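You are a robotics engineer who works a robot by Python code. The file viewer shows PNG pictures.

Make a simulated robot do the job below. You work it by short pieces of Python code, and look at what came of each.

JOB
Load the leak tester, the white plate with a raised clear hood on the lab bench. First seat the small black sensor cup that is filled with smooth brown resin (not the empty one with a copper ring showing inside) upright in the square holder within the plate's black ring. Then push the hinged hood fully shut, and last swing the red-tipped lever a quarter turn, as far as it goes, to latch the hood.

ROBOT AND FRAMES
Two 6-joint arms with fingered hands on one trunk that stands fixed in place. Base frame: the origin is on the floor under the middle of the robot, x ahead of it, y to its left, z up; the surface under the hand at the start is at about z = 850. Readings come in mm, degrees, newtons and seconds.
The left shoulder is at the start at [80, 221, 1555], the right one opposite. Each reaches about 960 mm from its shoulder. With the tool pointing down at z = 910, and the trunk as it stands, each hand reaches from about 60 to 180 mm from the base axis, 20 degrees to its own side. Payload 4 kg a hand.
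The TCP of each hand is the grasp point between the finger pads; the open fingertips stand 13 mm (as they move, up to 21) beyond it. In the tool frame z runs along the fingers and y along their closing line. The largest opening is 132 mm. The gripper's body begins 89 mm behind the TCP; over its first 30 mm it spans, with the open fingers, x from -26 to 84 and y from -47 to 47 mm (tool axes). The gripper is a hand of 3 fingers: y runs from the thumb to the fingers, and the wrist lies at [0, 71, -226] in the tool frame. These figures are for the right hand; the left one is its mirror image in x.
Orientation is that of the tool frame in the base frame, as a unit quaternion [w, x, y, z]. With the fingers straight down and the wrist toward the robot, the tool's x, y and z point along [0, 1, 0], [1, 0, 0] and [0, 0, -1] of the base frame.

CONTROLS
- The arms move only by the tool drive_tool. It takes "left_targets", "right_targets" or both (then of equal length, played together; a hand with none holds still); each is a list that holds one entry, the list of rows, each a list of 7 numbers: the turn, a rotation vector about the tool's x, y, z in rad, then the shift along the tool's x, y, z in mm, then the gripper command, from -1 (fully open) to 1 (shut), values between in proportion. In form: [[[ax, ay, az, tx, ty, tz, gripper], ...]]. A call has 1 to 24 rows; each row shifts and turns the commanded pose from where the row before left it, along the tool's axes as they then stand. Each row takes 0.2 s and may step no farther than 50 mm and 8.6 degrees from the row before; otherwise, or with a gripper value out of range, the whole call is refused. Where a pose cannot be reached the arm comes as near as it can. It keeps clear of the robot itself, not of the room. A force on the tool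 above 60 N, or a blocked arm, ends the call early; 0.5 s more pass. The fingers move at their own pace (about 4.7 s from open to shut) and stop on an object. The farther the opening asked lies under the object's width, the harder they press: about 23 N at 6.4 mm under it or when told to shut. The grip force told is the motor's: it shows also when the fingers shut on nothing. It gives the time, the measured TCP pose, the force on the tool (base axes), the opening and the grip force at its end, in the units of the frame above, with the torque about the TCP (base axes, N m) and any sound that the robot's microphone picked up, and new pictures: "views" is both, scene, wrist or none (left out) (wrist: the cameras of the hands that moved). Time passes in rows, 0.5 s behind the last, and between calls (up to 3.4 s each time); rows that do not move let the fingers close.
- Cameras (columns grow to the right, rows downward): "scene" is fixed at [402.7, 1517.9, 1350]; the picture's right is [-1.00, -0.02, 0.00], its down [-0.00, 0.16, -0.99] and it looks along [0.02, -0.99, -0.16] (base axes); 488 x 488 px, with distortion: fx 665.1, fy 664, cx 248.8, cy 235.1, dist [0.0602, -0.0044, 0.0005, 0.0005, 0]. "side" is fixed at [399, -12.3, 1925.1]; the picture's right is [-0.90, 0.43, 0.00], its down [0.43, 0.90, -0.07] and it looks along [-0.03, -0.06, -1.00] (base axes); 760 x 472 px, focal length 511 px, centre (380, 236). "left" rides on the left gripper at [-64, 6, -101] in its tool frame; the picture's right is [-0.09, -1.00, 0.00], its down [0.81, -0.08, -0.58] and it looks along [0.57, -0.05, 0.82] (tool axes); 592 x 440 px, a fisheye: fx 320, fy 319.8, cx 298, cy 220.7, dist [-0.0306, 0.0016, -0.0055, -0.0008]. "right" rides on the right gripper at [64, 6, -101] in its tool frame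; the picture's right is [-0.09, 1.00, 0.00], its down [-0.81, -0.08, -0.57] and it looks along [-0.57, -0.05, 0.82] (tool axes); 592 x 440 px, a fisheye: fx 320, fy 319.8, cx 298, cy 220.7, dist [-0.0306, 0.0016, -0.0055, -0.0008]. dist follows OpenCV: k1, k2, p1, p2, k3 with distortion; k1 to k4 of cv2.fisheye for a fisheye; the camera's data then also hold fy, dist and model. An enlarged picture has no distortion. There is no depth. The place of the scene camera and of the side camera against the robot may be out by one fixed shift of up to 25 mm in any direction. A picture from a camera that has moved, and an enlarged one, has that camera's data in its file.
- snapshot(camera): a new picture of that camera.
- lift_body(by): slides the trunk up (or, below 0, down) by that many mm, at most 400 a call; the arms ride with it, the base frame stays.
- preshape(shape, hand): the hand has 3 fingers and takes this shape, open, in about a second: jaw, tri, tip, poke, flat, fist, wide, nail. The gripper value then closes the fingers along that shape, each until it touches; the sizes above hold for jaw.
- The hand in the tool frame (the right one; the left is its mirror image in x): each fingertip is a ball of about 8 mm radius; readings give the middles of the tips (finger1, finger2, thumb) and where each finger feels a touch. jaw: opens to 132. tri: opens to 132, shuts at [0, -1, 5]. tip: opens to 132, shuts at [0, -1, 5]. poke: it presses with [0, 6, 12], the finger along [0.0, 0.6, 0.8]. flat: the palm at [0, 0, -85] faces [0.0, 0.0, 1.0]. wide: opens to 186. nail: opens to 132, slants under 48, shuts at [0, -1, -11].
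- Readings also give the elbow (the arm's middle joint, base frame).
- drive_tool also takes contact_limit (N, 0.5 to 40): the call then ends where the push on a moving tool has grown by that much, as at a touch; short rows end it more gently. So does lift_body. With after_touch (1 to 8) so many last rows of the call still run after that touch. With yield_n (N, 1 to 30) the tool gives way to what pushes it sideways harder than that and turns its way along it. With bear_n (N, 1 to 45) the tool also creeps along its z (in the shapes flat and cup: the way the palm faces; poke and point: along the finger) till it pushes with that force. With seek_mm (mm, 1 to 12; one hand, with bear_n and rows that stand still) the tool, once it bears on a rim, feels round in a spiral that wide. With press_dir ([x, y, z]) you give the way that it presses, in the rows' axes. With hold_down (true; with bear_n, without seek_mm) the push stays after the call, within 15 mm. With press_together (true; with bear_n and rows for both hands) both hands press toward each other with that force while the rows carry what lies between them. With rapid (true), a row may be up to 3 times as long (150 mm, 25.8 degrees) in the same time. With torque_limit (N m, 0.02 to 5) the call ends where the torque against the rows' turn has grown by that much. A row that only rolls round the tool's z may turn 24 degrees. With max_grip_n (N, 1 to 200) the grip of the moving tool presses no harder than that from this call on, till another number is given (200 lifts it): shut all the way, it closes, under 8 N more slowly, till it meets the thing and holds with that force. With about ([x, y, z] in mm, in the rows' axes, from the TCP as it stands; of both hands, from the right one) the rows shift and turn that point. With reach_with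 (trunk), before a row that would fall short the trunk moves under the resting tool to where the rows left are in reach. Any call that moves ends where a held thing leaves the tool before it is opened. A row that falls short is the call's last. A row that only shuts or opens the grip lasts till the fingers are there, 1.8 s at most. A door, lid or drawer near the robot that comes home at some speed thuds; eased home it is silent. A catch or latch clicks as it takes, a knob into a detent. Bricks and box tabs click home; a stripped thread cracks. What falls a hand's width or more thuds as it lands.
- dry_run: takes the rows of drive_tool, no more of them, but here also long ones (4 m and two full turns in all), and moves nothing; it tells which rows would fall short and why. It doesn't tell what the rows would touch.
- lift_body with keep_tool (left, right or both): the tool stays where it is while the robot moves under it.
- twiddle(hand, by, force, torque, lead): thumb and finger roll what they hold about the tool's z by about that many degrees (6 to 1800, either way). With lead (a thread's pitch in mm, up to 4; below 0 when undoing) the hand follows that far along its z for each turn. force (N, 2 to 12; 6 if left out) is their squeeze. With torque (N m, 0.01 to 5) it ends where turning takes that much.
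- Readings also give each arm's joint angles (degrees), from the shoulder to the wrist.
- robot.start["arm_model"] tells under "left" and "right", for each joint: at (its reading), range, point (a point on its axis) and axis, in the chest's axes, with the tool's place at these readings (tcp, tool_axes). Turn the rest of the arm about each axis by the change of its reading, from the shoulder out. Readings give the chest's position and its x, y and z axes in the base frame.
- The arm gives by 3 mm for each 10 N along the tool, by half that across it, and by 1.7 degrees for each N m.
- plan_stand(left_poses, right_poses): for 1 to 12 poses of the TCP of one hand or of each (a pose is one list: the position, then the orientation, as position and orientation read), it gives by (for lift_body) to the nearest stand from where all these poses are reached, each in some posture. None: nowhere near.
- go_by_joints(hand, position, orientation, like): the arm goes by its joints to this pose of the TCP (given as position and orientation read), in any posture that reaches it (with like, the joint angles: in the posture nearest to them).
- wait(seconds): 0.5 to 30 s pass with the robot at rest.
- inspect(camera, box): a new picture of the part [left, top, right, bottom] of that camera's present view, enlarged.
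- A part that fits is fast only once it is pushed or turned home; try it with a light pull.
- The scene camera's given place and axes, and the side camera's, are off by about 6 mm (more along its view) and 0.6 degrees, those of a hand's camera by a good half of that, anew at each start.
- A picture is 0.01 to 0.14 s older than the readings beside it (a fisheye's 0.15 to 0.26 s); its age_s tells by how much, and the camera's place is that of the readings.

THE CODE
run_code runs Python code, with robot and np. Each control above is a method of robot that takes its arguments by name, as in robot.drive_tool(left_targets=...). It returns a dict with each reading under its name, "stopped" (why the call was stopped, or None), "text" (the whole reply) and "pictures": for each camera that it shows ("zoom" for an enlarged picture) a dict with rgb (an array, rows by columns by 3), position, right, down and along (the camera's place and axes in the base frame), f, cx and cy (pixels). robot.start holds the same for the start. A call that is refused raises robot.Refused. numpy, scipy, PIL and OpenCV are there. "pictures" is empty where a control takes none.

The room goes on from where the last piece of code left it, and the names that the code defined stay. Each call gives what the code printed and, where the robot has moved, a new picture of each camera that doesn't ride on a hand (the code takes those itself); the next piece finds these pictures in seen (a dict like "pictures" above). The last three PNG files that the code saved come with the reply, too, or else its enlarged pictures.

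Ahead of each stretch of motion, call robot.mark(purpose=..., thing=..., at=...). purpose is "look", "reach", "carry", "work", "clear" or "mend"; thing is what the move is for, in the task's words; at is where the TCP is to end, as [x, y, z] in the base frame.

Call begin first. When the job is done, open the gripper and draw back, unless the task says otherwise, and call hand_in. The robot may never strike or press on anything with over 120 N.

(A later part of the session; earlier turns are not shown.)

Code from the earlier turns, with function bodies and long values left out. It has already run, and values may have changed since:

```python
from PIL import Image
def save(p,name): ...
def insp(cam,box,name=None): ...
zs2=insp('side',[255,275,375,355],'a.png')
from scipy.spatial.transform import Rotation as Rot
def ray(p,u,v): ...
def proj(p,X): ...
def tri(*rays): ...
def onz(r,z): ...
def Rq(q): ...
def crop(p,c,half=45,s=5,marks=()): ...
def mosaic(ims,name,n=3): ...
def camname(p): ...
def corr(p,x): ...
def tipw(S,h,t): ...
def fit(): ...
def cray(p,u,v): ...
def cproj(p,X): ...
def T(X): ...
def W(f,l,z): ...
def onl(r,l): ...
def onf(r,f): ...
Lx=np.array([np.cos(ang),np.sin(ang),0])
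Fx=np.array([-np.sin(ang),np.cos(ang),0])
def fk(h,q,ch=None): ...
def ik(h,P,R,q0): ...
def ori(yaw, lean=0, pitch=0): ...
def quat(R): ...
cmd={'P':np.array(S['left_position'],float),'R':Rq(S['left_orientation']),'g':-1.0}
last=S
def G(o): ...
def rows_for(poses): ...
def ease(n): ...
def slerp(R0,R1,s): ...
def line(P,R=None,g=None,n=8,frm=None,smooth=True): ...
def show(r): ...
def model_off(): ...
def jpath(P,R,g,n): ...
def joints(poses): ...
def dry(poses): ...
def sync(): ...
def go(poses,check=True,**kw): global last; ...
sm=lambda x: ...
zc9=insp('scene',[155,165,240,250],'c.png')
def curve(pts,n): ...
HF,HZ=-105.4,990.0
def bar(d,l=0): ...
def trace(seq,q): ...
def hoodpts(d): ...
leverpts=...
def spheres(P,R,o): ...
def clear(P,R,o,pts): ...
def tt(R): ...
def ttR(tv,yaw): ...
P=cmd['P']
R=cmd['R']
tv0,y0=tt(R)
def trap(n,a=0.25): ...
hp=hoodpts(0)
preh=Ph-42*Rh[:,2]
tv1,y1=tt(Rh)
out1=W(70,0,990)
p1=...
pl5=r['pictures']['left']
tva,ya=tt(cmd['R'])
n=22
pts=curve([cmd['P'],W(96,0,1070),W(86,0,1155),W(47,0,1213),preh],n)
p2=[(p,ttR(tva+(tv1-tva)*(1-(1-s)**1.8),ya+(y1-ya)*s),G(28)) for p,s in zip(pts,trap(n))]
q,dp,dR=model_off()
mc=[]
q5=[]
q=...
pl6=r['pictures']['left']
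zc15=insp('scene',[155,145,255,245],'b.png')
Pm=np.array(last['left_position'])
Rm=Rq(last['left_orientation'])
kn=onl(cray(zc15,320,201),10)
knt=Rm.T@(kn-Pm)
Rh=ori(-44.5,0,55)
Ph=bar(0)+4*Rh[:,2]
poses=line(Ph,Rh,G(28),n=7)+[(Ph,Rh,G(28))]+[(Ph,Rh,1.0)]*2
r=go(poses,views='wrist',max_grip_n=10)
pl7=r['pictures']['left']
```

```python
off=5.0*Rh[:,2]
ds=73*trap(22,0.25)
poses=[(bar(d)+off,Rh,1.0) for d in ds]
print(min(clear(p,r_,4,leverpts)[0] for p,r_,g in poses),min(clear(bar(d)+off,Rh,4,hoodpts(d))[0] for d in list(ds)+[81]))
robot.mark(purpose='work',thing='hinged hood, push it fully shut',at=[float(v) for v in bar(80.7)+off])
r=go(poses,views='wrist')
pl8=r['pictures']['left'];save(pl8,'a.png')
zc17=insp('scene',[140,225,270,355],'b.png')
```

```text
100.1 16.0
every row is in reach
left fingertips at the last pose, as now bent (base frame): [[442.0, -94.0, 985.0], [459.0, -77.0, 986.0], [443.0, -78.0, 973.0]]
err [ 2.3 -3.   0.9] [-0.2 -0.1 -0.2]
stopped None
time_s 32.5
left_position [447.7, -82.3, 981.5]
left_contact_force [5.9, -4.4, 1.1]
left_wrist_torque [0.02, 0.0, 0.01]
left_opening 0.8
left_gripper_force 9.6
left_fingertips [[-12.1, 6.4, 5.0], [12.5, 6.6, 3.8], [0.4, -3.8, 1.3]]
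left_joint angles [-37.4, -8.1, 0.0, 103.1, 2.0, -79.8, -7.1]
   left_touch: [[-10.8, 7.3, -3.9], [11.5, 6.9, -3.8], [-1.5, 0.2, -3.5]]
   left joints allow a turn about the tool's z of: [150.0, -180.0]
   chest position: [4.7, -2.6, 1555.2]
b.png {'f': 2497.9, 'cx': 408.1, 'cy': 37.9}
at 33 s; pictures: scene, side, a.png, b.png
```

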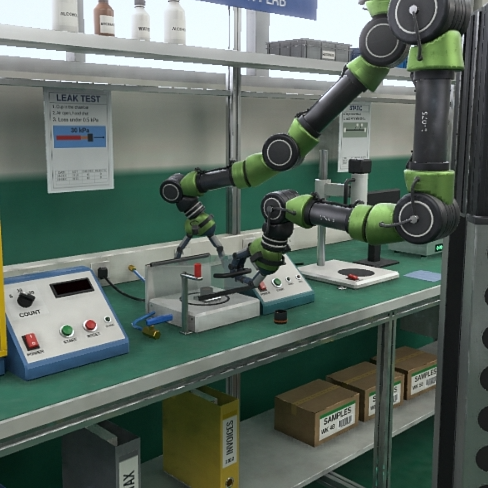

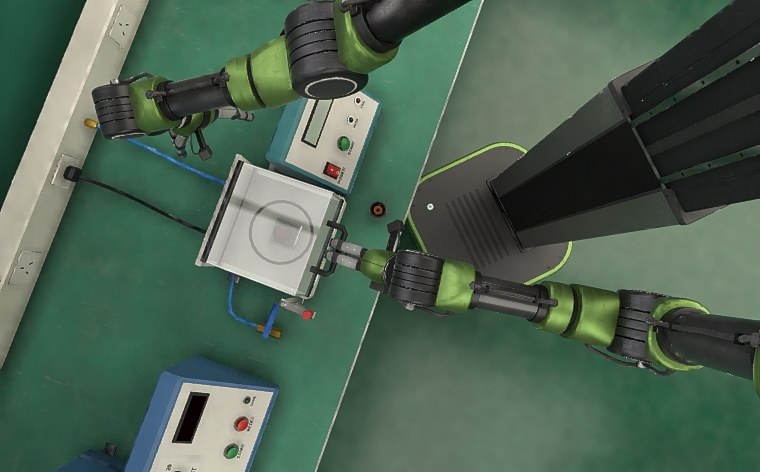

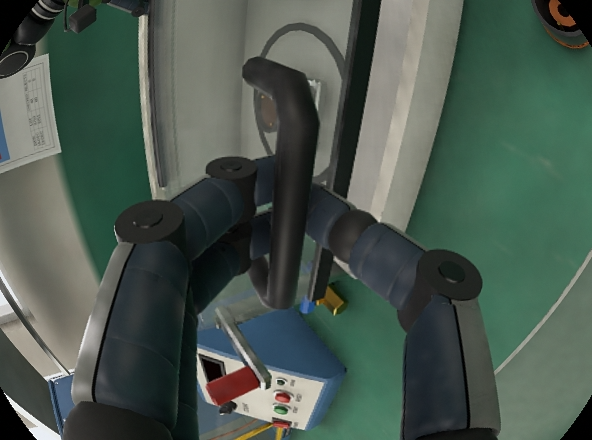

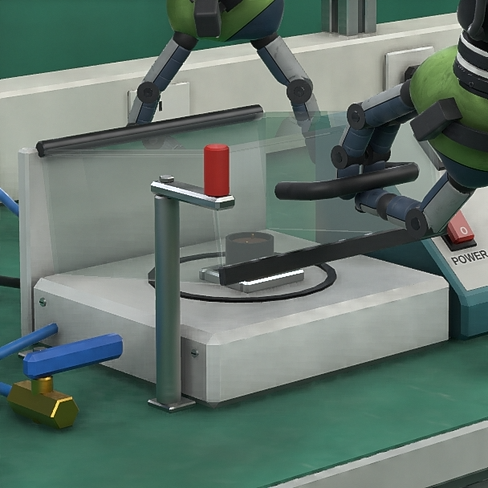

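```python
ds=[74,75,76,77,78,78.8,79.5,80.1,80.6,81.1,81.6,82.1,82.6,83.1,83.6,84.1,84.6]
poses=[(bar(d)+off-Fx*min(2,0.5*(i+1)),Rh,1.0) for i,d in enumerate(ds)]
r=go(poses,views='wrist',contact_limit=8)
pl9=r['pictures']['left'];save(pl9,'a.png')
zc18=insp('scene',[140,225,270,355],'b.png')
zc19=insp('scene',[180,255,260,335],'c.png')
```

```text
every row is in reach
left fingertips at the last pose, as now bent (base frame): [[447.0, -99.0, 937.0], [464.0, -82.0, 939.0], [450.0, -85.0, 931.0]]
err [0.1 0.7 7.9] [ 0.1 -0.1 -0.2]
stopped stopped in row 15 (left hand): the held thing left the tool; the commanded pose is now the measured one
time_s 36.1
left_position [451.1, -84.2, 942.8]
left_contact_force [0.9, -1.4, 0.4]
left_wrist_torque [0.03, 0.02, 0.0]
left_opening 0.0
left_gripper_force 10.3
left_fingertips [[-12.4, 4.1, 5.7], [11.5, 5.0, 3.8], [0.1, -2.1, 3.1]]
left_joint angles [-37.5, -6.7, 0.0, 95.3, 2.0, -73.7, -7.3]
   left joints allow a turn about the tool's z of: [160.0, -180.0]
   chest position: [3.7, -1.2, 1554.3]
   stopped in row 15 (left hand): the held thing left the tool; the commanded pose is now the measured one
b.png {'f': 2497.9, 'cx': 408.1, 'cy': 37.9}
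c.png {'f': 4057.1, 'cx': 419.4, 'cy': -121.4}
at 36 s; pictures: scene, side, a.png, b.png, c.png
```

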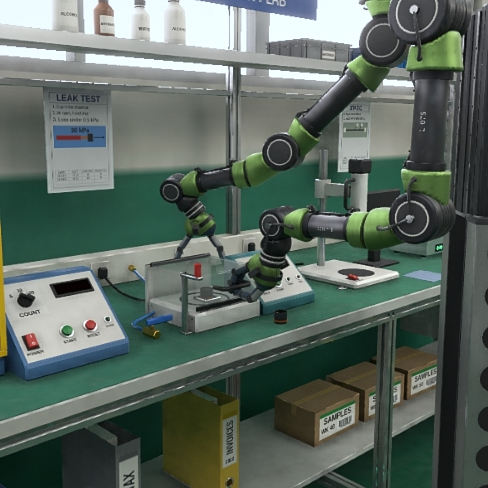

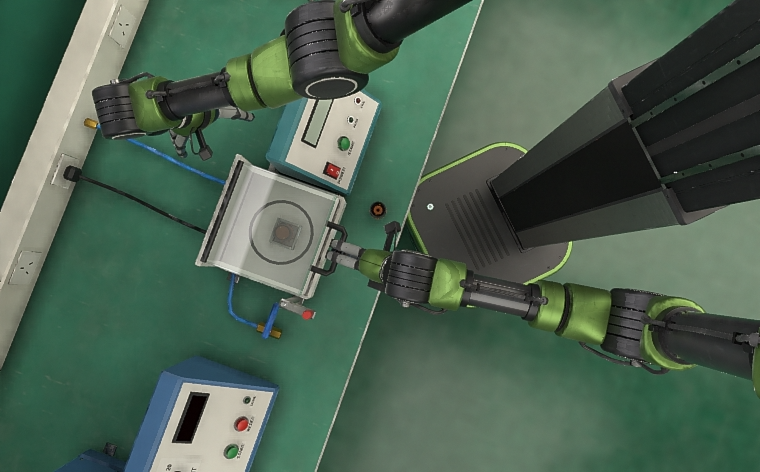

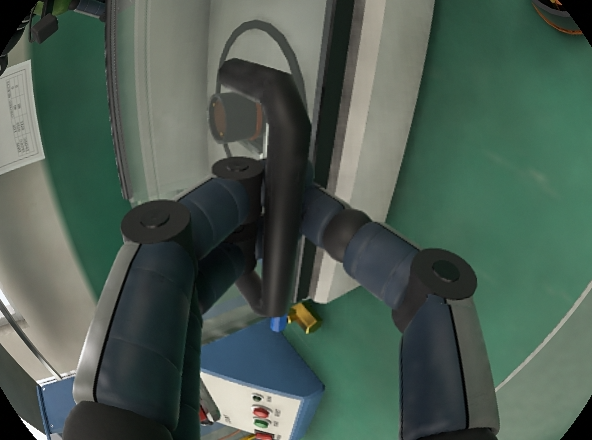

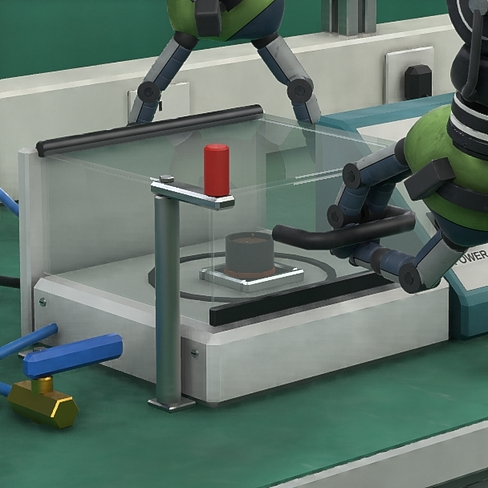

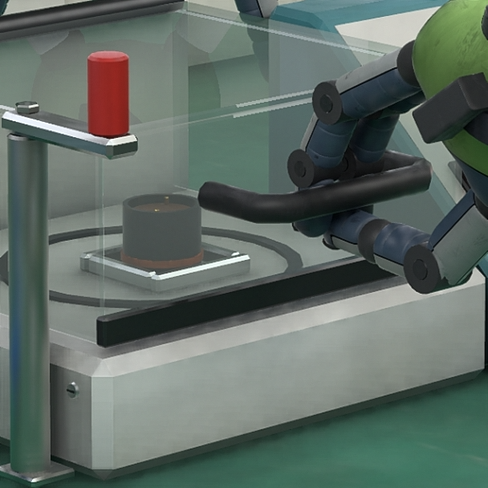

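```python
mosaic([crop(zc19,(115,335),50,7),crop(zc19,(115,135),50,7)],'a.png',2)
zl9=insp('left',[270,20,420,170],'b.png')
for nm,uv,l in [('strip top',(106,320),100),('strip bottom',(106,347),100),('hood top front',(101,131),100)]:
    X=T(onl(cray(zc19,*uv),l));print(nm,X,np.hypot(X[0]-HF,X[2]-HZ),np.degrees(np.arctan2(X[2]-HZ,X[0]-HF)))
zs9=insp('side',[235,190,375,300],'c.png')
mosaic([crop(zc19,(115,335),50,7),crop(zc9,(125,225),50,7)],'a.png',2)
```

```text
b.png {'f': 937.1, 'cx': 118.7, 'cy': 742.1}
strip top [ 79.8 100.  913.6] 200.38703050442695 -22.41540773161866
strip bottom [ 79.7 100.  902.5] 204.78883248197042 -25.303450262052262
hood top front [ 77.5 100.  990.1] 182.927179005364 0.04659230817641006
c.png {'f': 2192.7, 'cx': 701.8, 'cy': 197.4}
at 36 s; pictures: b.png, c.png, a.png
```

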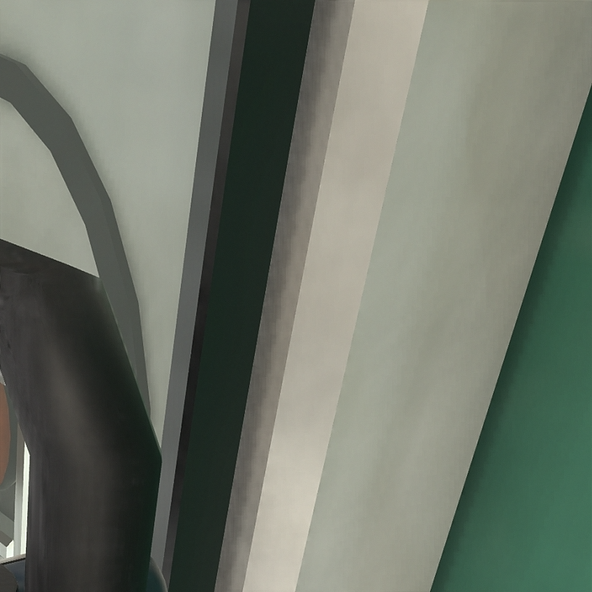

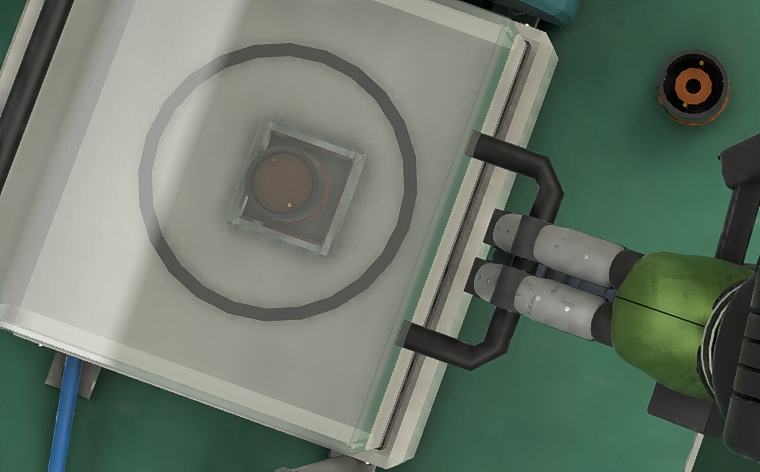

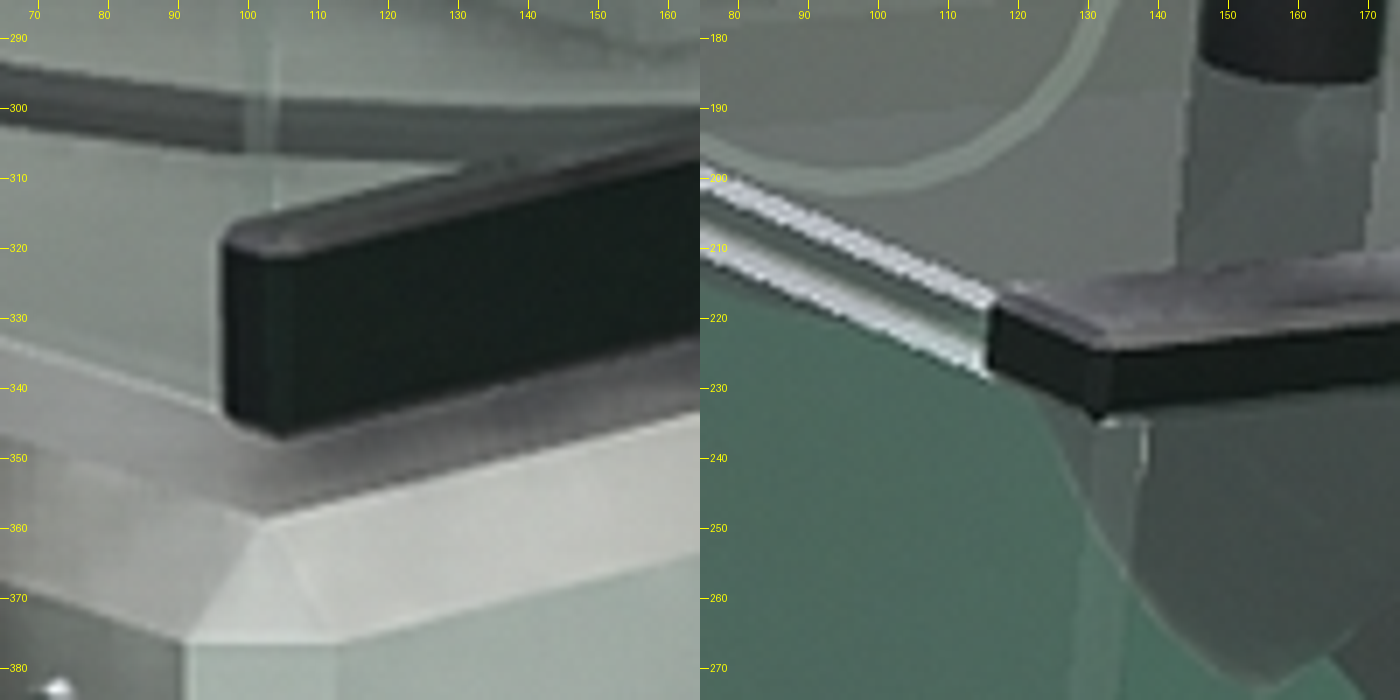

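```python
sync();P=cmd['P'];R=cmd['R']
poses=[(P+[0,0,-1.5*(i+1)],R,1.0) for i in range(9)]
robot.mark(purpose='work',thing='hinged hood, press it fully shut',at=[float(v) for v in P+[0,0,-6]])
r=go(poses,views='wrist',contact_limit=6)
zc20=insp('scene',[180,255,260,335],'b.png')
mosaic([crop(zc19,(115,335),50,7),crop(zc20,(115,335),50,7)],'a.png',2)
pl10=r['pictures']['left'];save(pl10,'c.png')
```

```text
every row is in reach
left fingertips at the last pose, as now bent (base frame): [[447.0, -98.0, 930.0], [464.0, -81.0, 932.0], [451.0, -85.0, 927.0]]
err [ 0.  -2.2  4.2] [0. 0. 0.]
stopped stopped in row 9 (left hand): the force on the tool changed by as much as was asked; the commanded pose now lies on the row's line, as far along as the tool got
time_s 38.6
left_position [451.1, -86.4, 933.5]
left_contact_force [2.5, -3.0, 2.7]
left_wrist_torque [0.09, 0.1, 0.05]
left_opening 0.0
left_gripper_force 9.8
left_fingertips [[-12.6, 4.4, 4.5], [11.5, 4.4, 5.4], [0.1, -2.1, 3.1]]
left_joint angles [-37.5, -6.3, 0.0, 93.4, 2.0, -72.2, -7.4]
   left_touch: [[-11.4, 16.2, -17.1], [11.4, 17.9, -16.5], -]
   left joints allow a turn about the tool's z of: [160.0, -180.0]
   chest position: [4.4, -2.3, 1555.8]
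   stopped in row 9 (left hand): the force on the tool changed by as much as was asked; the commanded pose now lies on the row's line, as far along as the tool got
b.png {'f': 4057.1, 'cx': 419.4, 'cy': -121.4}
at 39 s; pictures: scene, side, b.png, a.png, c.png
```

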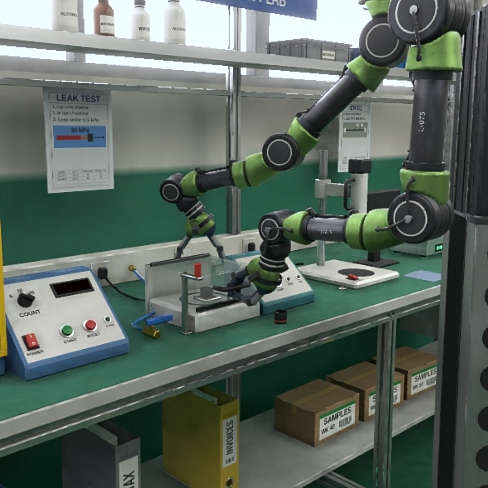

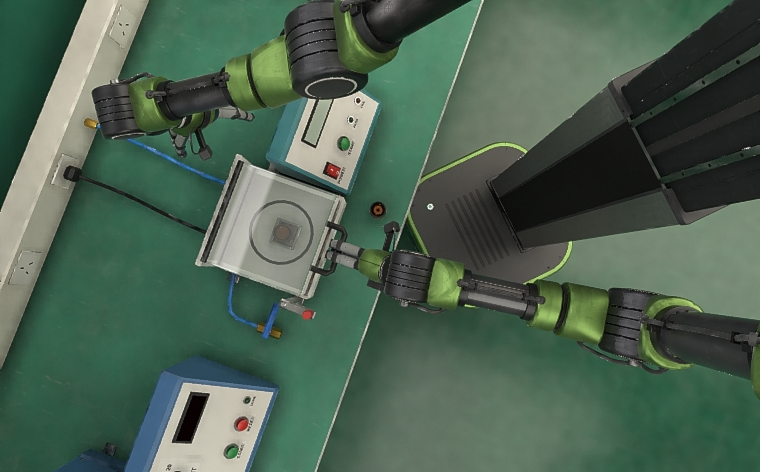

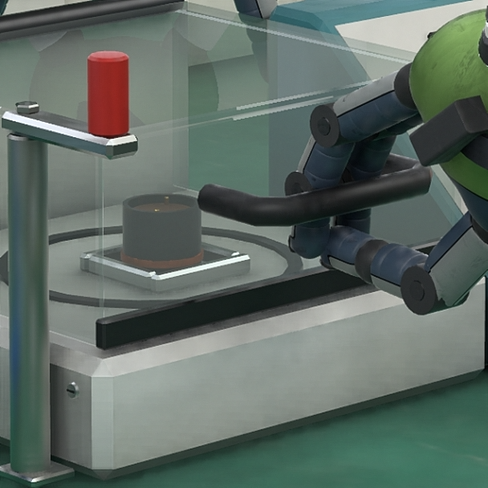

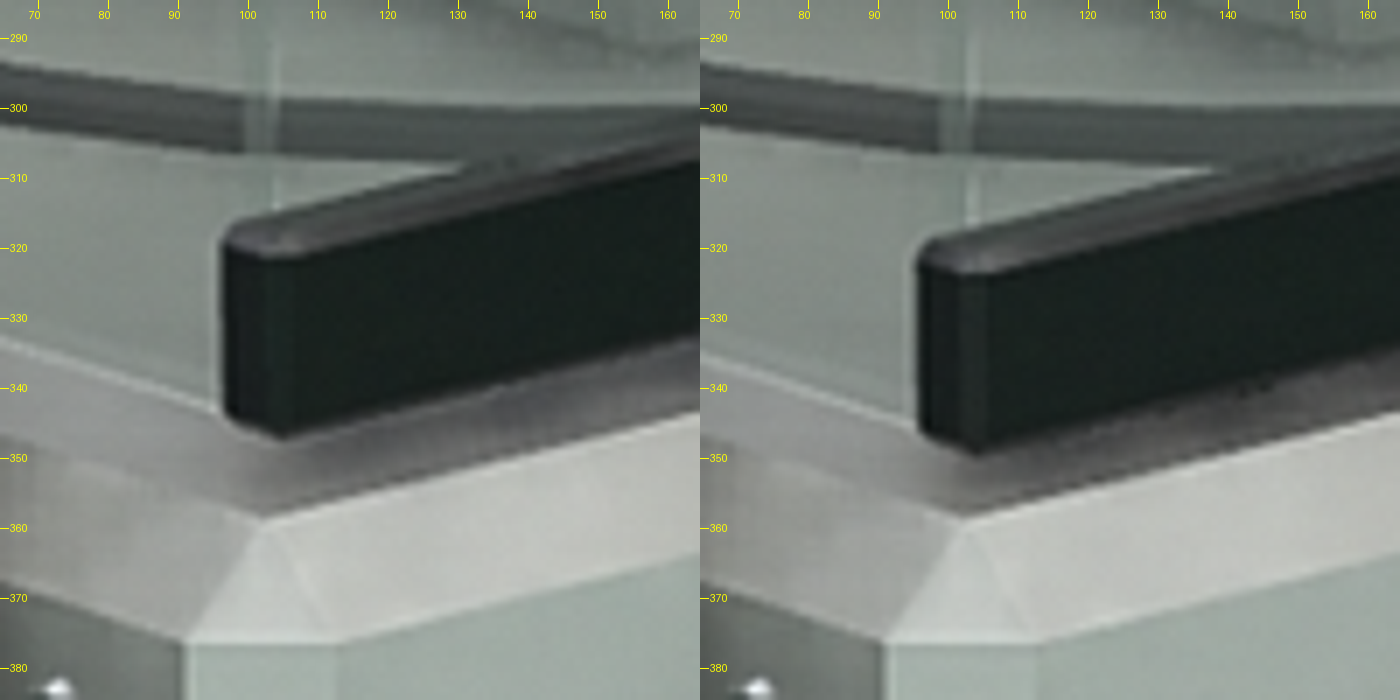

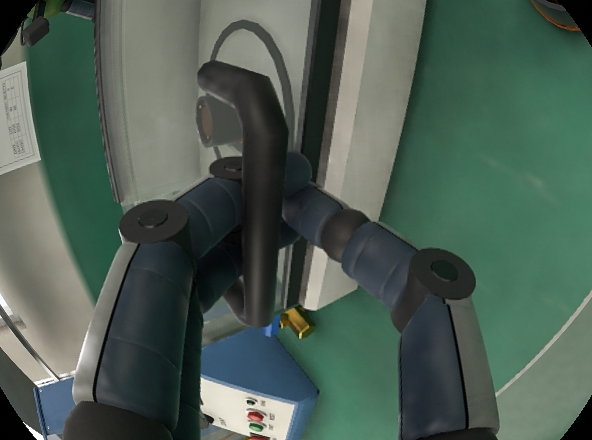

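```python
piv=np.array([574.2,-33.8,0]);kn0=np.array([538.7,1.9,0])
def Rz(a): return Rot.from_euler('z',a,degrees=True).as_matrix()
def knob(a,z=1018): return piv+Rz(a)@(kn0-piv)+[0,0,z]
qn=np.array(last['left_joint angles'])
for yaw,lean,pitch in [(25,12,10),(30,12,5),(35,12,0),(20,15,12),(45,10,0)]:
    print(yaw,lean,pitch);trace([(knob(a,1023),Rz(a)@ori(yaw,lean,pitch)) for a in (0,45,95)],qn)
sync();P=cmd['P'];R=cmd['R']
Pa=P+np.array([0,0,13])+2*Fx
Pb=Pa-48*R[:,2]
poses=line(Pa,R,G(34),n=6)+line(Pb,R,G(34),n=7,frm=(Pa,R,G(34)))
robot.mark(purpose='clear',thing='handle of the shut hood',at=[float(v) for v in Pb])
r=go(poses,views='wrist')
pl11=r['pictures']['left'];save(pl11,'c.png')
zc21=insp('scene',[180,255,260,335],'b.png')
mosaic([crop(zc20,(115,335),50,7),crop(zc21,(115,335),50,7)],'a.png',2)
```

```text
25 12 10
   [ 108.9  123.4 1023. ] [ -19.1   17.9    0.    85.3   31.8 -115.    51.5] 0.0 elbow [ 222.8  170.6 1211. ] wrist [ 545.6   59.  1252.4]
   [  94.6   87.6 1023. ] [-27.   12.6   0.   92.7  28.3 -89.6  97.6] 0.0 elbow [ 185.6  166.  1198.5] wrist [ 488.4   11.7 1252.3]
   [  54.8   72.6 1023. ] [-35.7  18.7   0.   84.2   2.6 -70.9 152.3] 0.0 elbow [ 206.5  129.  1213.1] wrist [ 484.2  -70.3 1252.3]
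30 12 5
   [ 108.9  123.4 1023. ] [ -17.5   19.3    0.    82.7   36.4 -115.    55.7] 0.0 elbow [ 232.1  171.9 1214.8] wrist [ 558.6   68.9 1248.9]
   [  94.6   87.6 1023. ] [-25.1  11.7   0.   93.3  32.4 -87.1  99.8] 0.0 elbow [ 182.5  171.9 1196.7] wrist [ 490.5   27.8 1248.9]
   [  54.8   72.6 1023. ] [-35.3  16.1   0.   87.3   2.1 -66.7 156.3] 0.0 elbow [ 194.4  138.9 1206.4] wrist [ 473.2  -58.2 1248.8]
35 12 0
   [ 108.9  123.4 1023. ] [ -15.8   20.4    0.    80.3   41.2 -114.6   59.5] 0.0 elbow [ 239.6  174.6 1217.9] wrist [ 569.6   80.9 1243.7]
   [  94.6   87.6 1023. ] [-23.2  10.5   0.   94.1  36.3 -84.1 101.7] 0.0 elbow [ 176.9  178.3 1194.4] wrist [ 489.9   44.1 1243.7]
   [  54.8   72.6 1023. ] [-35.2  13.5   0.   90.1   0.7 -62.1 160.7] 0.0 elbow [ 181.3  148.4 1200.3] wrist [ 460.3  -48.2 1243.6]
20 15 12
   [ 108.9  123.4 1023. ] [ -18.5   16.4    0.    87.1   31.2 -114.8   45.2] 0.0 elbow [ 214.9  174.9 1207.3] wrist [ 538.7   66.8 1250.4]
   [  94.6   87.6 1023. ] [-27.5  11.1   0.   94.4  27.3 -89.3  92.4] 0.0 elbow [ 176.8  169.4 1195.5] wrist [ 478.    12.3 1250.4]
   [  54.8   72.6 1023. ] [-36.9  18.4   0.   84.2   1.2 -71.2 148. ] 0.0 elbow [ 203.4  127.3 1212.4] wrist [ 477.   -77.8 1250.3]
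45 10 0
   [ 108.9  123.4 1023. ] [ -16.3   19.1    0.    82.4   41.8 -109.8   69.4] 0.0 elbow [ 232.   175.6 1214.3] wrist [ 560.9   79.6 1245.2]
   [  94.6   87.6 1023. ] [-24.3  10.3   0.   94.7  32.7 -79.7 112. ] 0.0 elbow [ 174.6  177.2 1193.9] wrist [ 484.6   37.1 1245.2]
   [  54.8   72.6 1023. ] [-35.9  14.5   0.   88.9  -5.6 -62.8 173. ] 0.0 elbow [ 185.7  143.3 1202.7] wrist [ 462.3  -56.8 1245.1]
every row is in reach
left fingertips at the last pose, as now bent (base frame): [[418.0, -69.0, 976.0], [434.0, -52.0, 976.0], [421.0, -56.0, 972.0]]
err [-0.2  0.8 -0.6] [0. 0. 0.]
stopped None
time_s 43.0
left_position [421.5, -56.6, 973.5]
left_contact_force [0.9, 0.9, -1.0]
left_wrist_torque [0.02, -0.02, 0.02]
left_opening 33.9
left_gripper_force 0.0
left_fingertips [[-11.9, 24.1, 5.1], [12.1, 24.8, 5.1], [0.5, -26.3, 3.9]]
left_joint angles [-36.5, -13.3, 0.0, 106.3, 2.2, -78.1, -8.1]
   left joints allow a turn about the tool's z of: [150.0, -180.0]
   chest position: [3.3, -1.9, 1555.0]
b.png {'f': 4057.1, 'cx': 419.4, 'cy': -121.4}
at 43 s; pictures: scene, side, c.png, b.png, a.png
```

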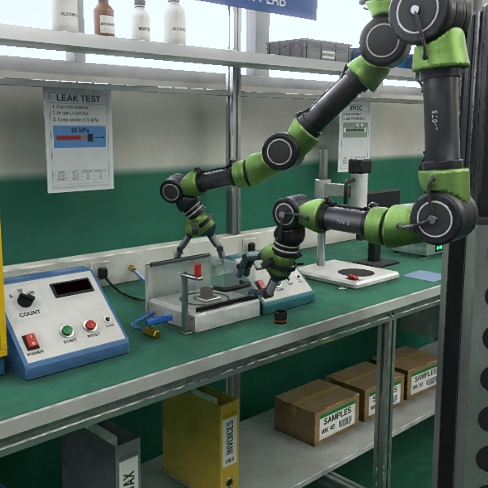

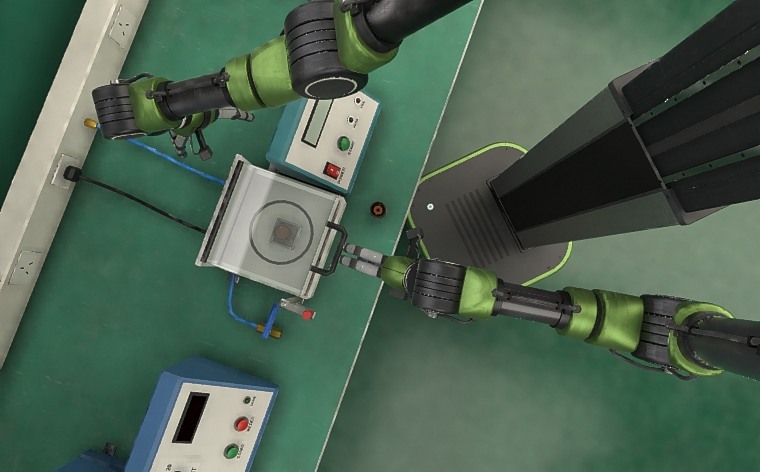

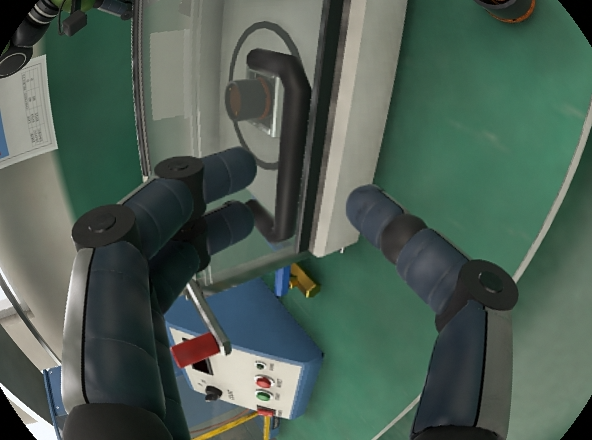

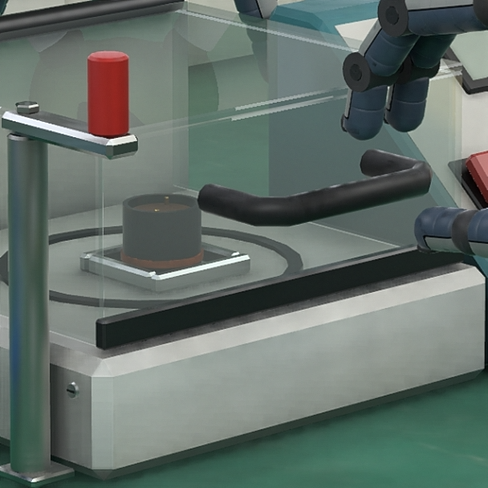

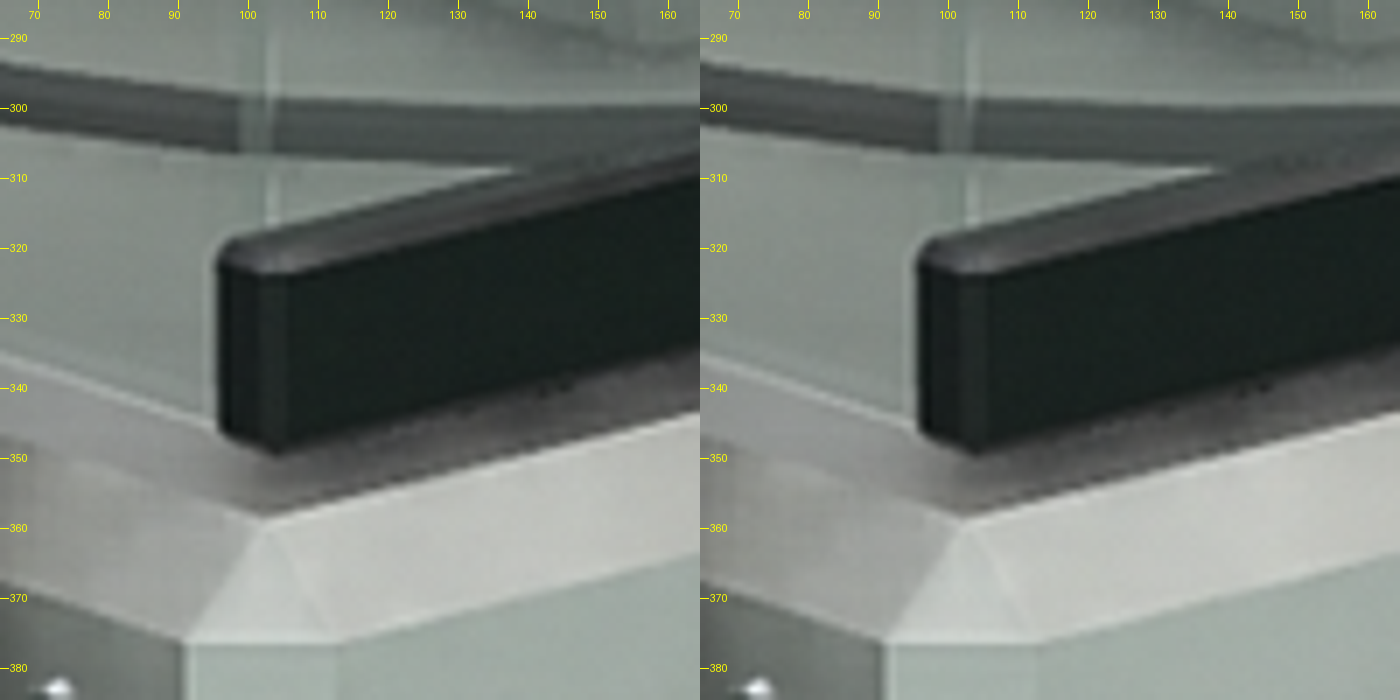

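```python
X,e=tri(cray(zs2,333,124),cray(zc21,102,359));print('plate corner',T(X),e)
for nm,uv,l in [('strip bottom',(104.5,349.5),100)]:
    print(nm,T(onl(cray(zc21,*uv),l)))
zc22=insp('scene',[140,255,220,335],'a.png')
zl11=insp('left',[250,170,360,280],'b.png')
im=Image.fromarray(np.asarray(zc22['rgb']).astype(np.uint8)).crop((40,250,380,390)).resize((1360,560),Image.BICUBIC);im.save('c.png')
print('lever under',T(tri(cray(zs2,372,236),cray(zc21,123,155))[0]))
```

```text
plate corner [ 82.2 104.1 898.9] [0.1, 0.1]
strip bottom [ 78.8 100.  901.2]
a.png {'f': 4057.1, 'cx': 663.0, 'cy': -121.4}
b.png {'f': 1679.4, 'cx': 257.5, 'cy': 272.2}
lever under [117.1 123.4 991.4]
at 43 s; pictures: a.png, b.png, c.png
```

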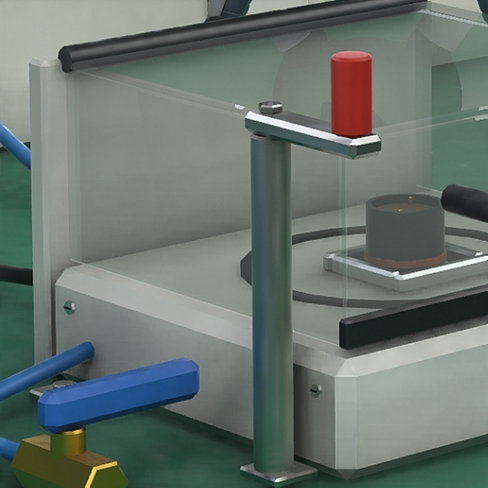

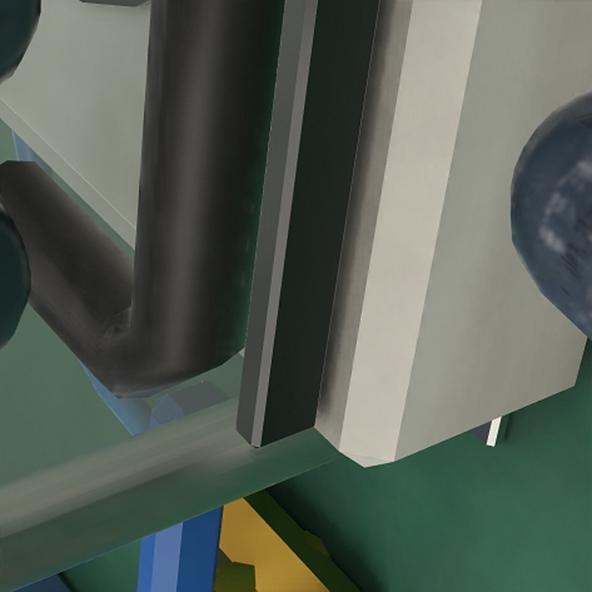

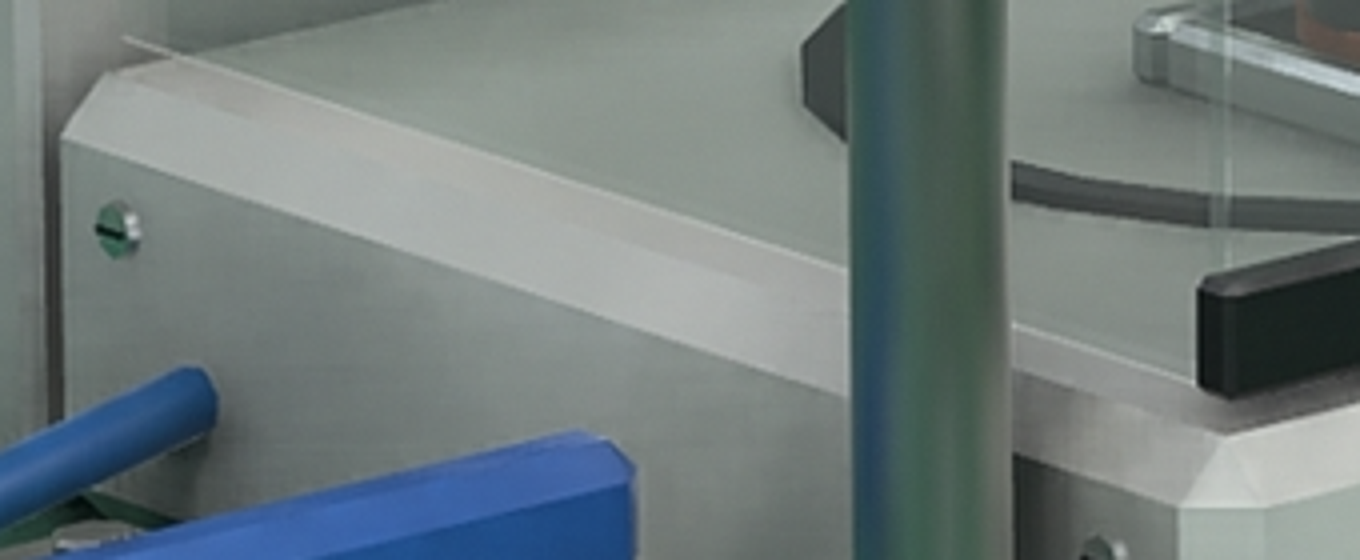

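```python
Rl=ori(40,12,5)
kt=np.array([0,2.2,4.5])
Pl=knob(0,1018)-Rl@kt
prel=Pl+22*Fx+[0,0,14]
tva,ya=tt(cmd['R']);tv1,y1=tt(Rl);n=18
pts=curve([cmd['P'],W(162,45,1012),W(156,98,1036),prel],n)
p3=[(p,ttR(tva+(tv1-tva)*s**1.3,ya+(y1-ya)*s),G(40)) for p,s in zip(pts,trap(n))]
q,dp,dR=model_off();mc=[];q5=[];ml=[];hc_=np.vstack([hoodpts(80.7),[bar(80.7,l) for l in range(-45,46,5)]])
for p,r_,g in p3:
    q,c=ik('left',p-dp,r_@dR.T,q);mc.append(clear(p,r_,40,hc_)[0]);ml.append(clear(p,r_,40,leverpts)[0]-8);q5.append(q[5])
print(min(mc),np.array(ml),min(q5),max(np.degrees(np.linalg.norm(x[:3])) for x in rows_for(p3)))
assert min(mc)>12 and min(ml)>8
robot.mark(purpose='reach',thing='red-tipped lever',at=[float(v) for v in Pl])
r=go(p3,views='wrist')
pl12=r['pictures']['left'];save(pl12,'a.png');print(proj(pl12,knob(0,1029.2)),proj(pl12,piv+[0,0,1001.6]))
zc23=insp('scene',[160,225,240,305],'b.png')
```

```text
34.4 [93.7 90.2 84.7 77.4 68.3 58.9 49.8 41.7 35.9 30.5 20.2 12.2  6.9  4.8
  5.6  7.7  9.6 10.3] -115.83154305685173 7.221131169230399
Traceback (most recent call last):
  File "code36", line 13, in <module>
    assert min(mc)>12 and min(ml)>8
           ^^^^^^^^^^^^^^^^^^^^^^^^
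AssertionError
at 43 s; pictures: none, as the robot has not moved
```

```python
Rl=ori(42,14,5)
Pl=knob(0,1018)-Rl@kt
prel=Pl+26*Fx+[0,0,14]
tv1,y1=tt(Rl);n=18
pts=curve([cmd['P'],W(168,48,1008),W(165,103,1033),prel],n)
p3=[(p,ttR(tva+(tv1-tva)*s**1.6,ya+(y1-ya)*s),G(40)) for p,s in zip(pts,trap(n))]
q,dp,dR=model_off();mc=[];q5=[];ml=[]
for p,r_,g in p3:
    q,c=ik('left',p-dp,r_@dR.T,q);mc.append(clear(p,r_,40,hc_)[0]);ml.append(clear(p,r_,40,leverpts)[0]-8);q5.append(q[5])
print(min(mc),np.array(ml),min(q5),max(np.degrees(np.linalg.norm(x[:3])) for x in rows_for(p3)))
assert min(mc)>12 and min(ml)>8
robot.mark(purpose='reach',thing='red-tipped lever',at=[float(v) for v in Pl])
r=go(p3,views='wrist')
pl12=r['pictures']['left'];save(pl12,'a.png');print(proj(pl12,knob(0,1029.2)),proj(pl12,piv+[0,0,1001.6]))
zc23=insp('scene',[160,225,240,305],'b.png')
```

```text
34.3 [93.7 90.  84.4 77.1 68.5 59.6 51.4 44.8 40.  32.4 24.7 19.4 15.4 12.8
 11.7 11.7 12.1 12.4] -113.1467154328339 7.5599091277947315
every row is in reach
left fingertips at the last pose, as now bent (base frame): [[543.0, 28.0, 1037.0], [528.0, 46.0, 1031.0], [499.0, 3.0, 1031.0]]
err [-0.9  2.2  1.4] [ 0.   0.1 -0. ]
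stopped None
time_s 47.2
left_position [516.6, 21.4, 1037.6]
left_contact_force [-0.2, 1.1, -0.1]
left_wrist_torque [-0.03, 0.01, 0.02]
left_opening 39.7
left_gripper_force 0.1
left_fingertips [[-12.4, 28.0, 5.7], [11.9, 28.4, 4.2], [0.2, -28.6, 4.5]]
left_joint angles [-15.9, 11.7, 0.0, 96.0, 39.4, -111.6, 67.2]
   left joints allow a turn about the tool's z of: [0.0, -100.0]
   chest position: [4.5, -1.4, 1556.0]
[298.5 126.7] [309.2  19.8]
b.png {'f': 4052.9, 'cx': 540.9, 'cy': 61.5}
at 47 s; pictures: scene, side, a.png, b.png
```

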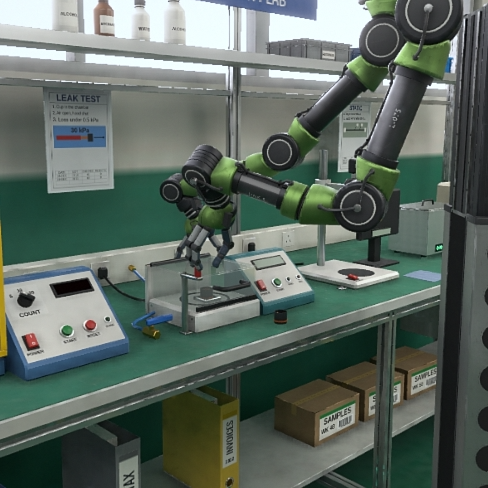

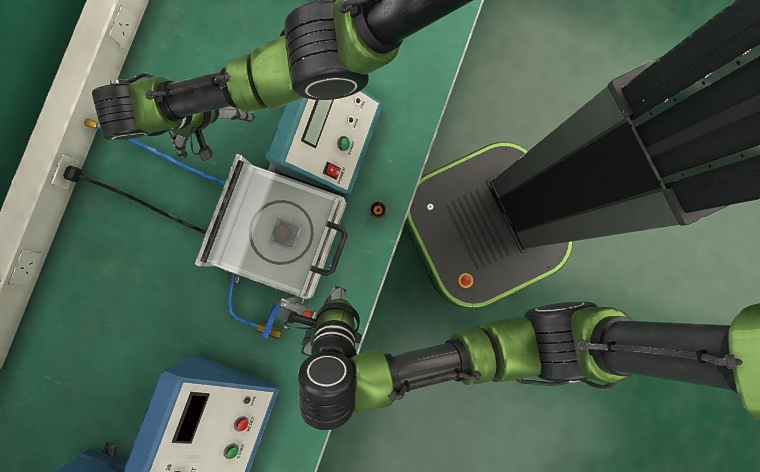

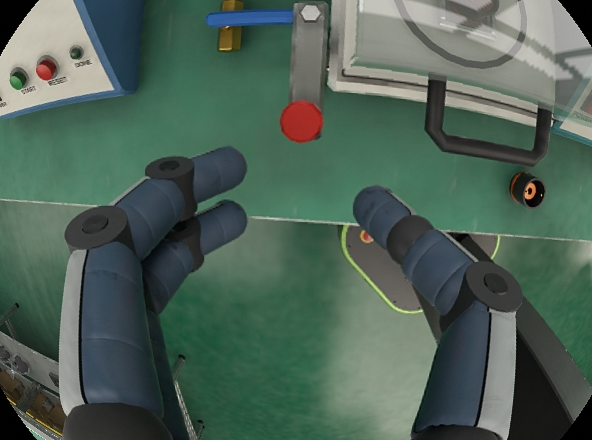

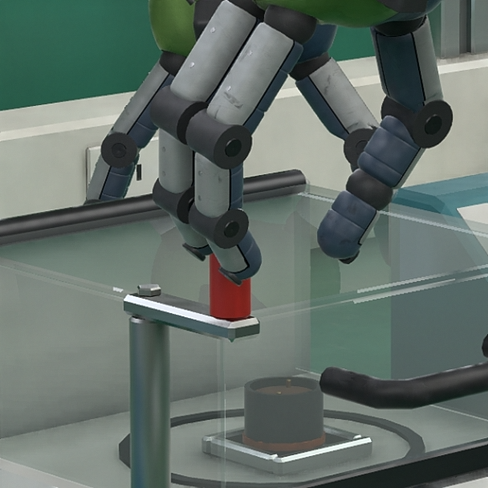

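```python
k2=onz(ray(pl12,301.5,121.5),1029.2);p2_=onz(ray(pl12,310,13),1001.6);print(k2,p2_)
dk=0.6*np.r_[((k2-kn0)[:2]+(p2_-piv)[:2])/2,0];kn0=kn0+dk;piv=piv+dk;print(kn0,piv)
Pl=knob(0,1018)-Rl@kt
robot.mark(purpose='reach',thing='red-tipped lever',at=[float(v) for v in Pl])
poses=line(Pl,Rl,G(36),n=6)+[(Pl,Rl,G(36))]+[(Pl,Rl,1.0)]*2
r=go(poses,views='wrist',max_grip_n=10)
pl13=r['pictures']['left'];save(pl13,'a.png')
zc24=insp('scene',[160,225,240,305],'b.png')
```

```text
[ 539.5   -0.3 1029.2] [ 576.6  -36.5 1001.6]
[539.7   0.4   0. ] [575.2 -35.3   0. ]
every row is in reach
left fingertips at the last pose, as now bent (base frame): [[566.0, 11.0, 1023.0], [550.0, 29.0, 1017.0], [516.0, -19.0, 1016.0]]
err [-0.5  0.3  1. ] [ 0.1 -0.1 -0.1]
stopped None
time_s 51.4
left_position [536.6, -0.2, 1023.2]
left_contact_force [2.7, -1.9, 0.6]
left_wrist_torque [0.0, -0.02, 0.03]
left_opening 6.2
left_gripper_force 9.6
left_fingertips [[-11.7, 9.8, 6.8], [11.7, 10.1, 5.7], [-0.3, -13.2, 3.9]]
left_joint angles [-17.5, 14.9, 0.0, 89.2, 38.6, -107.8, 66.1]
   left_mean force: [0.15, -0.23, 0.12]
   left_touch: [[-7.3, 7.0, 4.9], [6.1, 6.9, 5.8], [0.4, -6.3, 3.8]]
   left joints allow a turn about the tool's z of: [10.0, -100.0]
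   chest position: [6.4, -1.5, 1554.8]
b.png {'f': 4052.9, 'cx': 540.9, 'cy': 61.5}
at 51 s; pictures: scene, side, a.png, b.png
```

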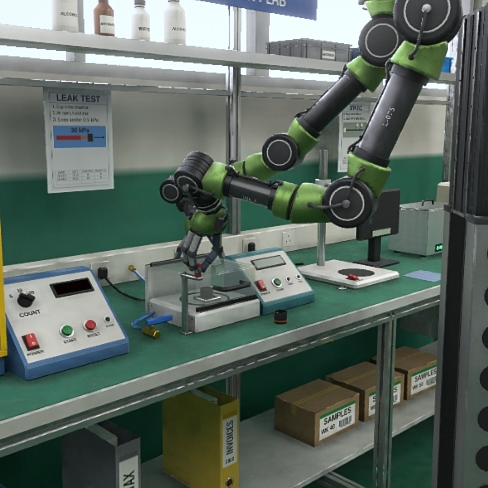

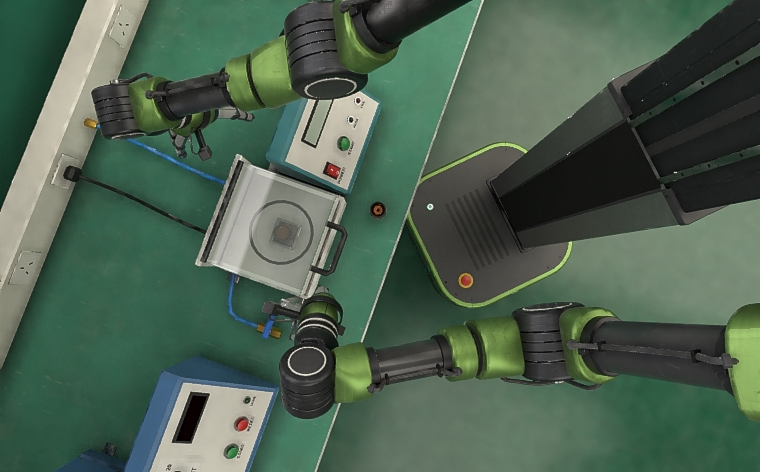

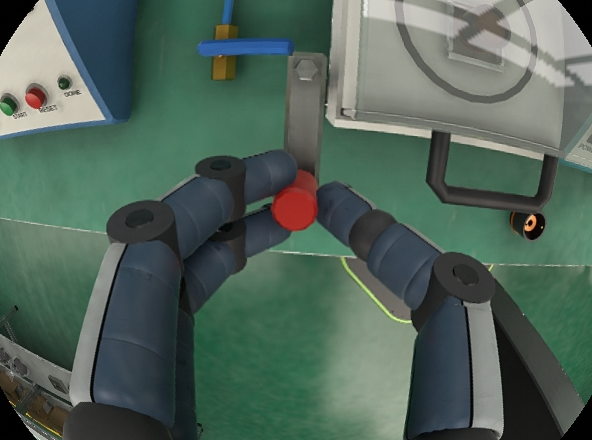

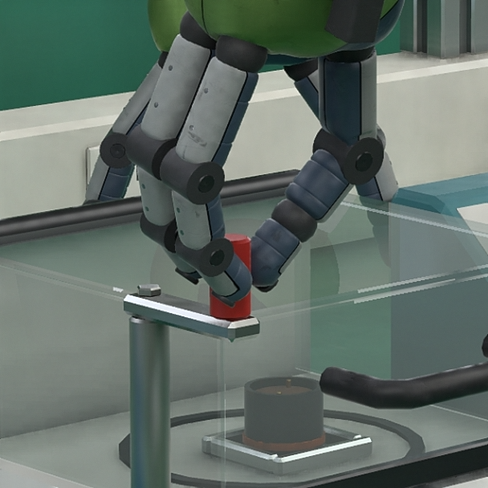

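```python
def lev(a): R_=Rz(0.87*a)@Rl; return (knob(a,1018)-R_@kt,R_,1.0)
angs=[2,6,12,18,24,30,36,42,48,54,60,66,72,77,81,85,88,90.5,93,95,97,99,101]
robot.mark(purpose='work',thing='red-tipped lever, swing it a quarter turn to latch the hood',at=[float(v) for v in lev(90)[0]])
r=go([lev(a) for a in angs],views='wrist',contact_limit=12)
pl14=r['pictures']['left'];save(pl14,'a.png')
Pm=np.array(last['left_position']);Rm=Rq(last['left_orientation']);v=Pm+Rm@kt-piv
print('angle',np.degrees(np.arctan2(-v@Lx,v@Fx)),'radius',np.hypot(v[0],v[1]),'force f,l',np.dot(r['left_contact_force'],Fx),np.dot(r['left_contact_force'],Lx))
zc25=insp('scene',[160,225,240,305],'b.png')
zs10=insp('side',[235,245,355,325],'c.png')
```

```text
every row is in reach
left fingertips at the last pose, as now bent (base frame): [[550.0, -61.0, 1021.0], [532.0, -76.0, 1016.0], [556.0, -86.0, 1018.0]]
err [-6.8  6.   0.5] [-0.   0.3  1.8]
stopped stopped in row 23 (left hand): the force on the tool changed by as much as was asked; the commanded pose now lies on the row's line, as far along as the tool got
time_s 56.9
left_position [541.0, -73.6, 1022.7]
left_contact_force [-6.0, 4.1, 0.4]
left_wrist_torque [0.04, 0.08, 0.02]
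left_opening 6.6
left_gripper_force 9.9
left_fingertips [[-12.1, 11.3, 7.2], [13.1, 12.4, 6.1], [0.4, -10.4, 2.8]]
left_joint angles [-36.9, 16.0, 0.0, 87.7, -2.5, -66.7, 160.9]
   left_touch: [[-6.9, 9.4, 5.2], [7.0, 10.0, 7.7], [1.1, -3.5, 2.5]]
   left joints allow a turn about the tool's z of: [100.0, -10.0]
   chest position: [4.5, -0.8, 1554.9]
   stopped in row 23 (left hand): the force on the tool changed by as much as was asked; the commanded pose now lies on the row's line, as far along as the tool got
angle 90.0493896502681 radius 49.97179083631719 force f,l 7.153230678554477 -1.2811287442669617
b.png {'f': 4052.9, 'cx': 540.9, 'cy': 61.5}
c.png {'f': 3015.0, 'cx': 881.5, 'cy': -53.1}
at 57 s; pictures: scene, side, a.png, b.png, c.png
```

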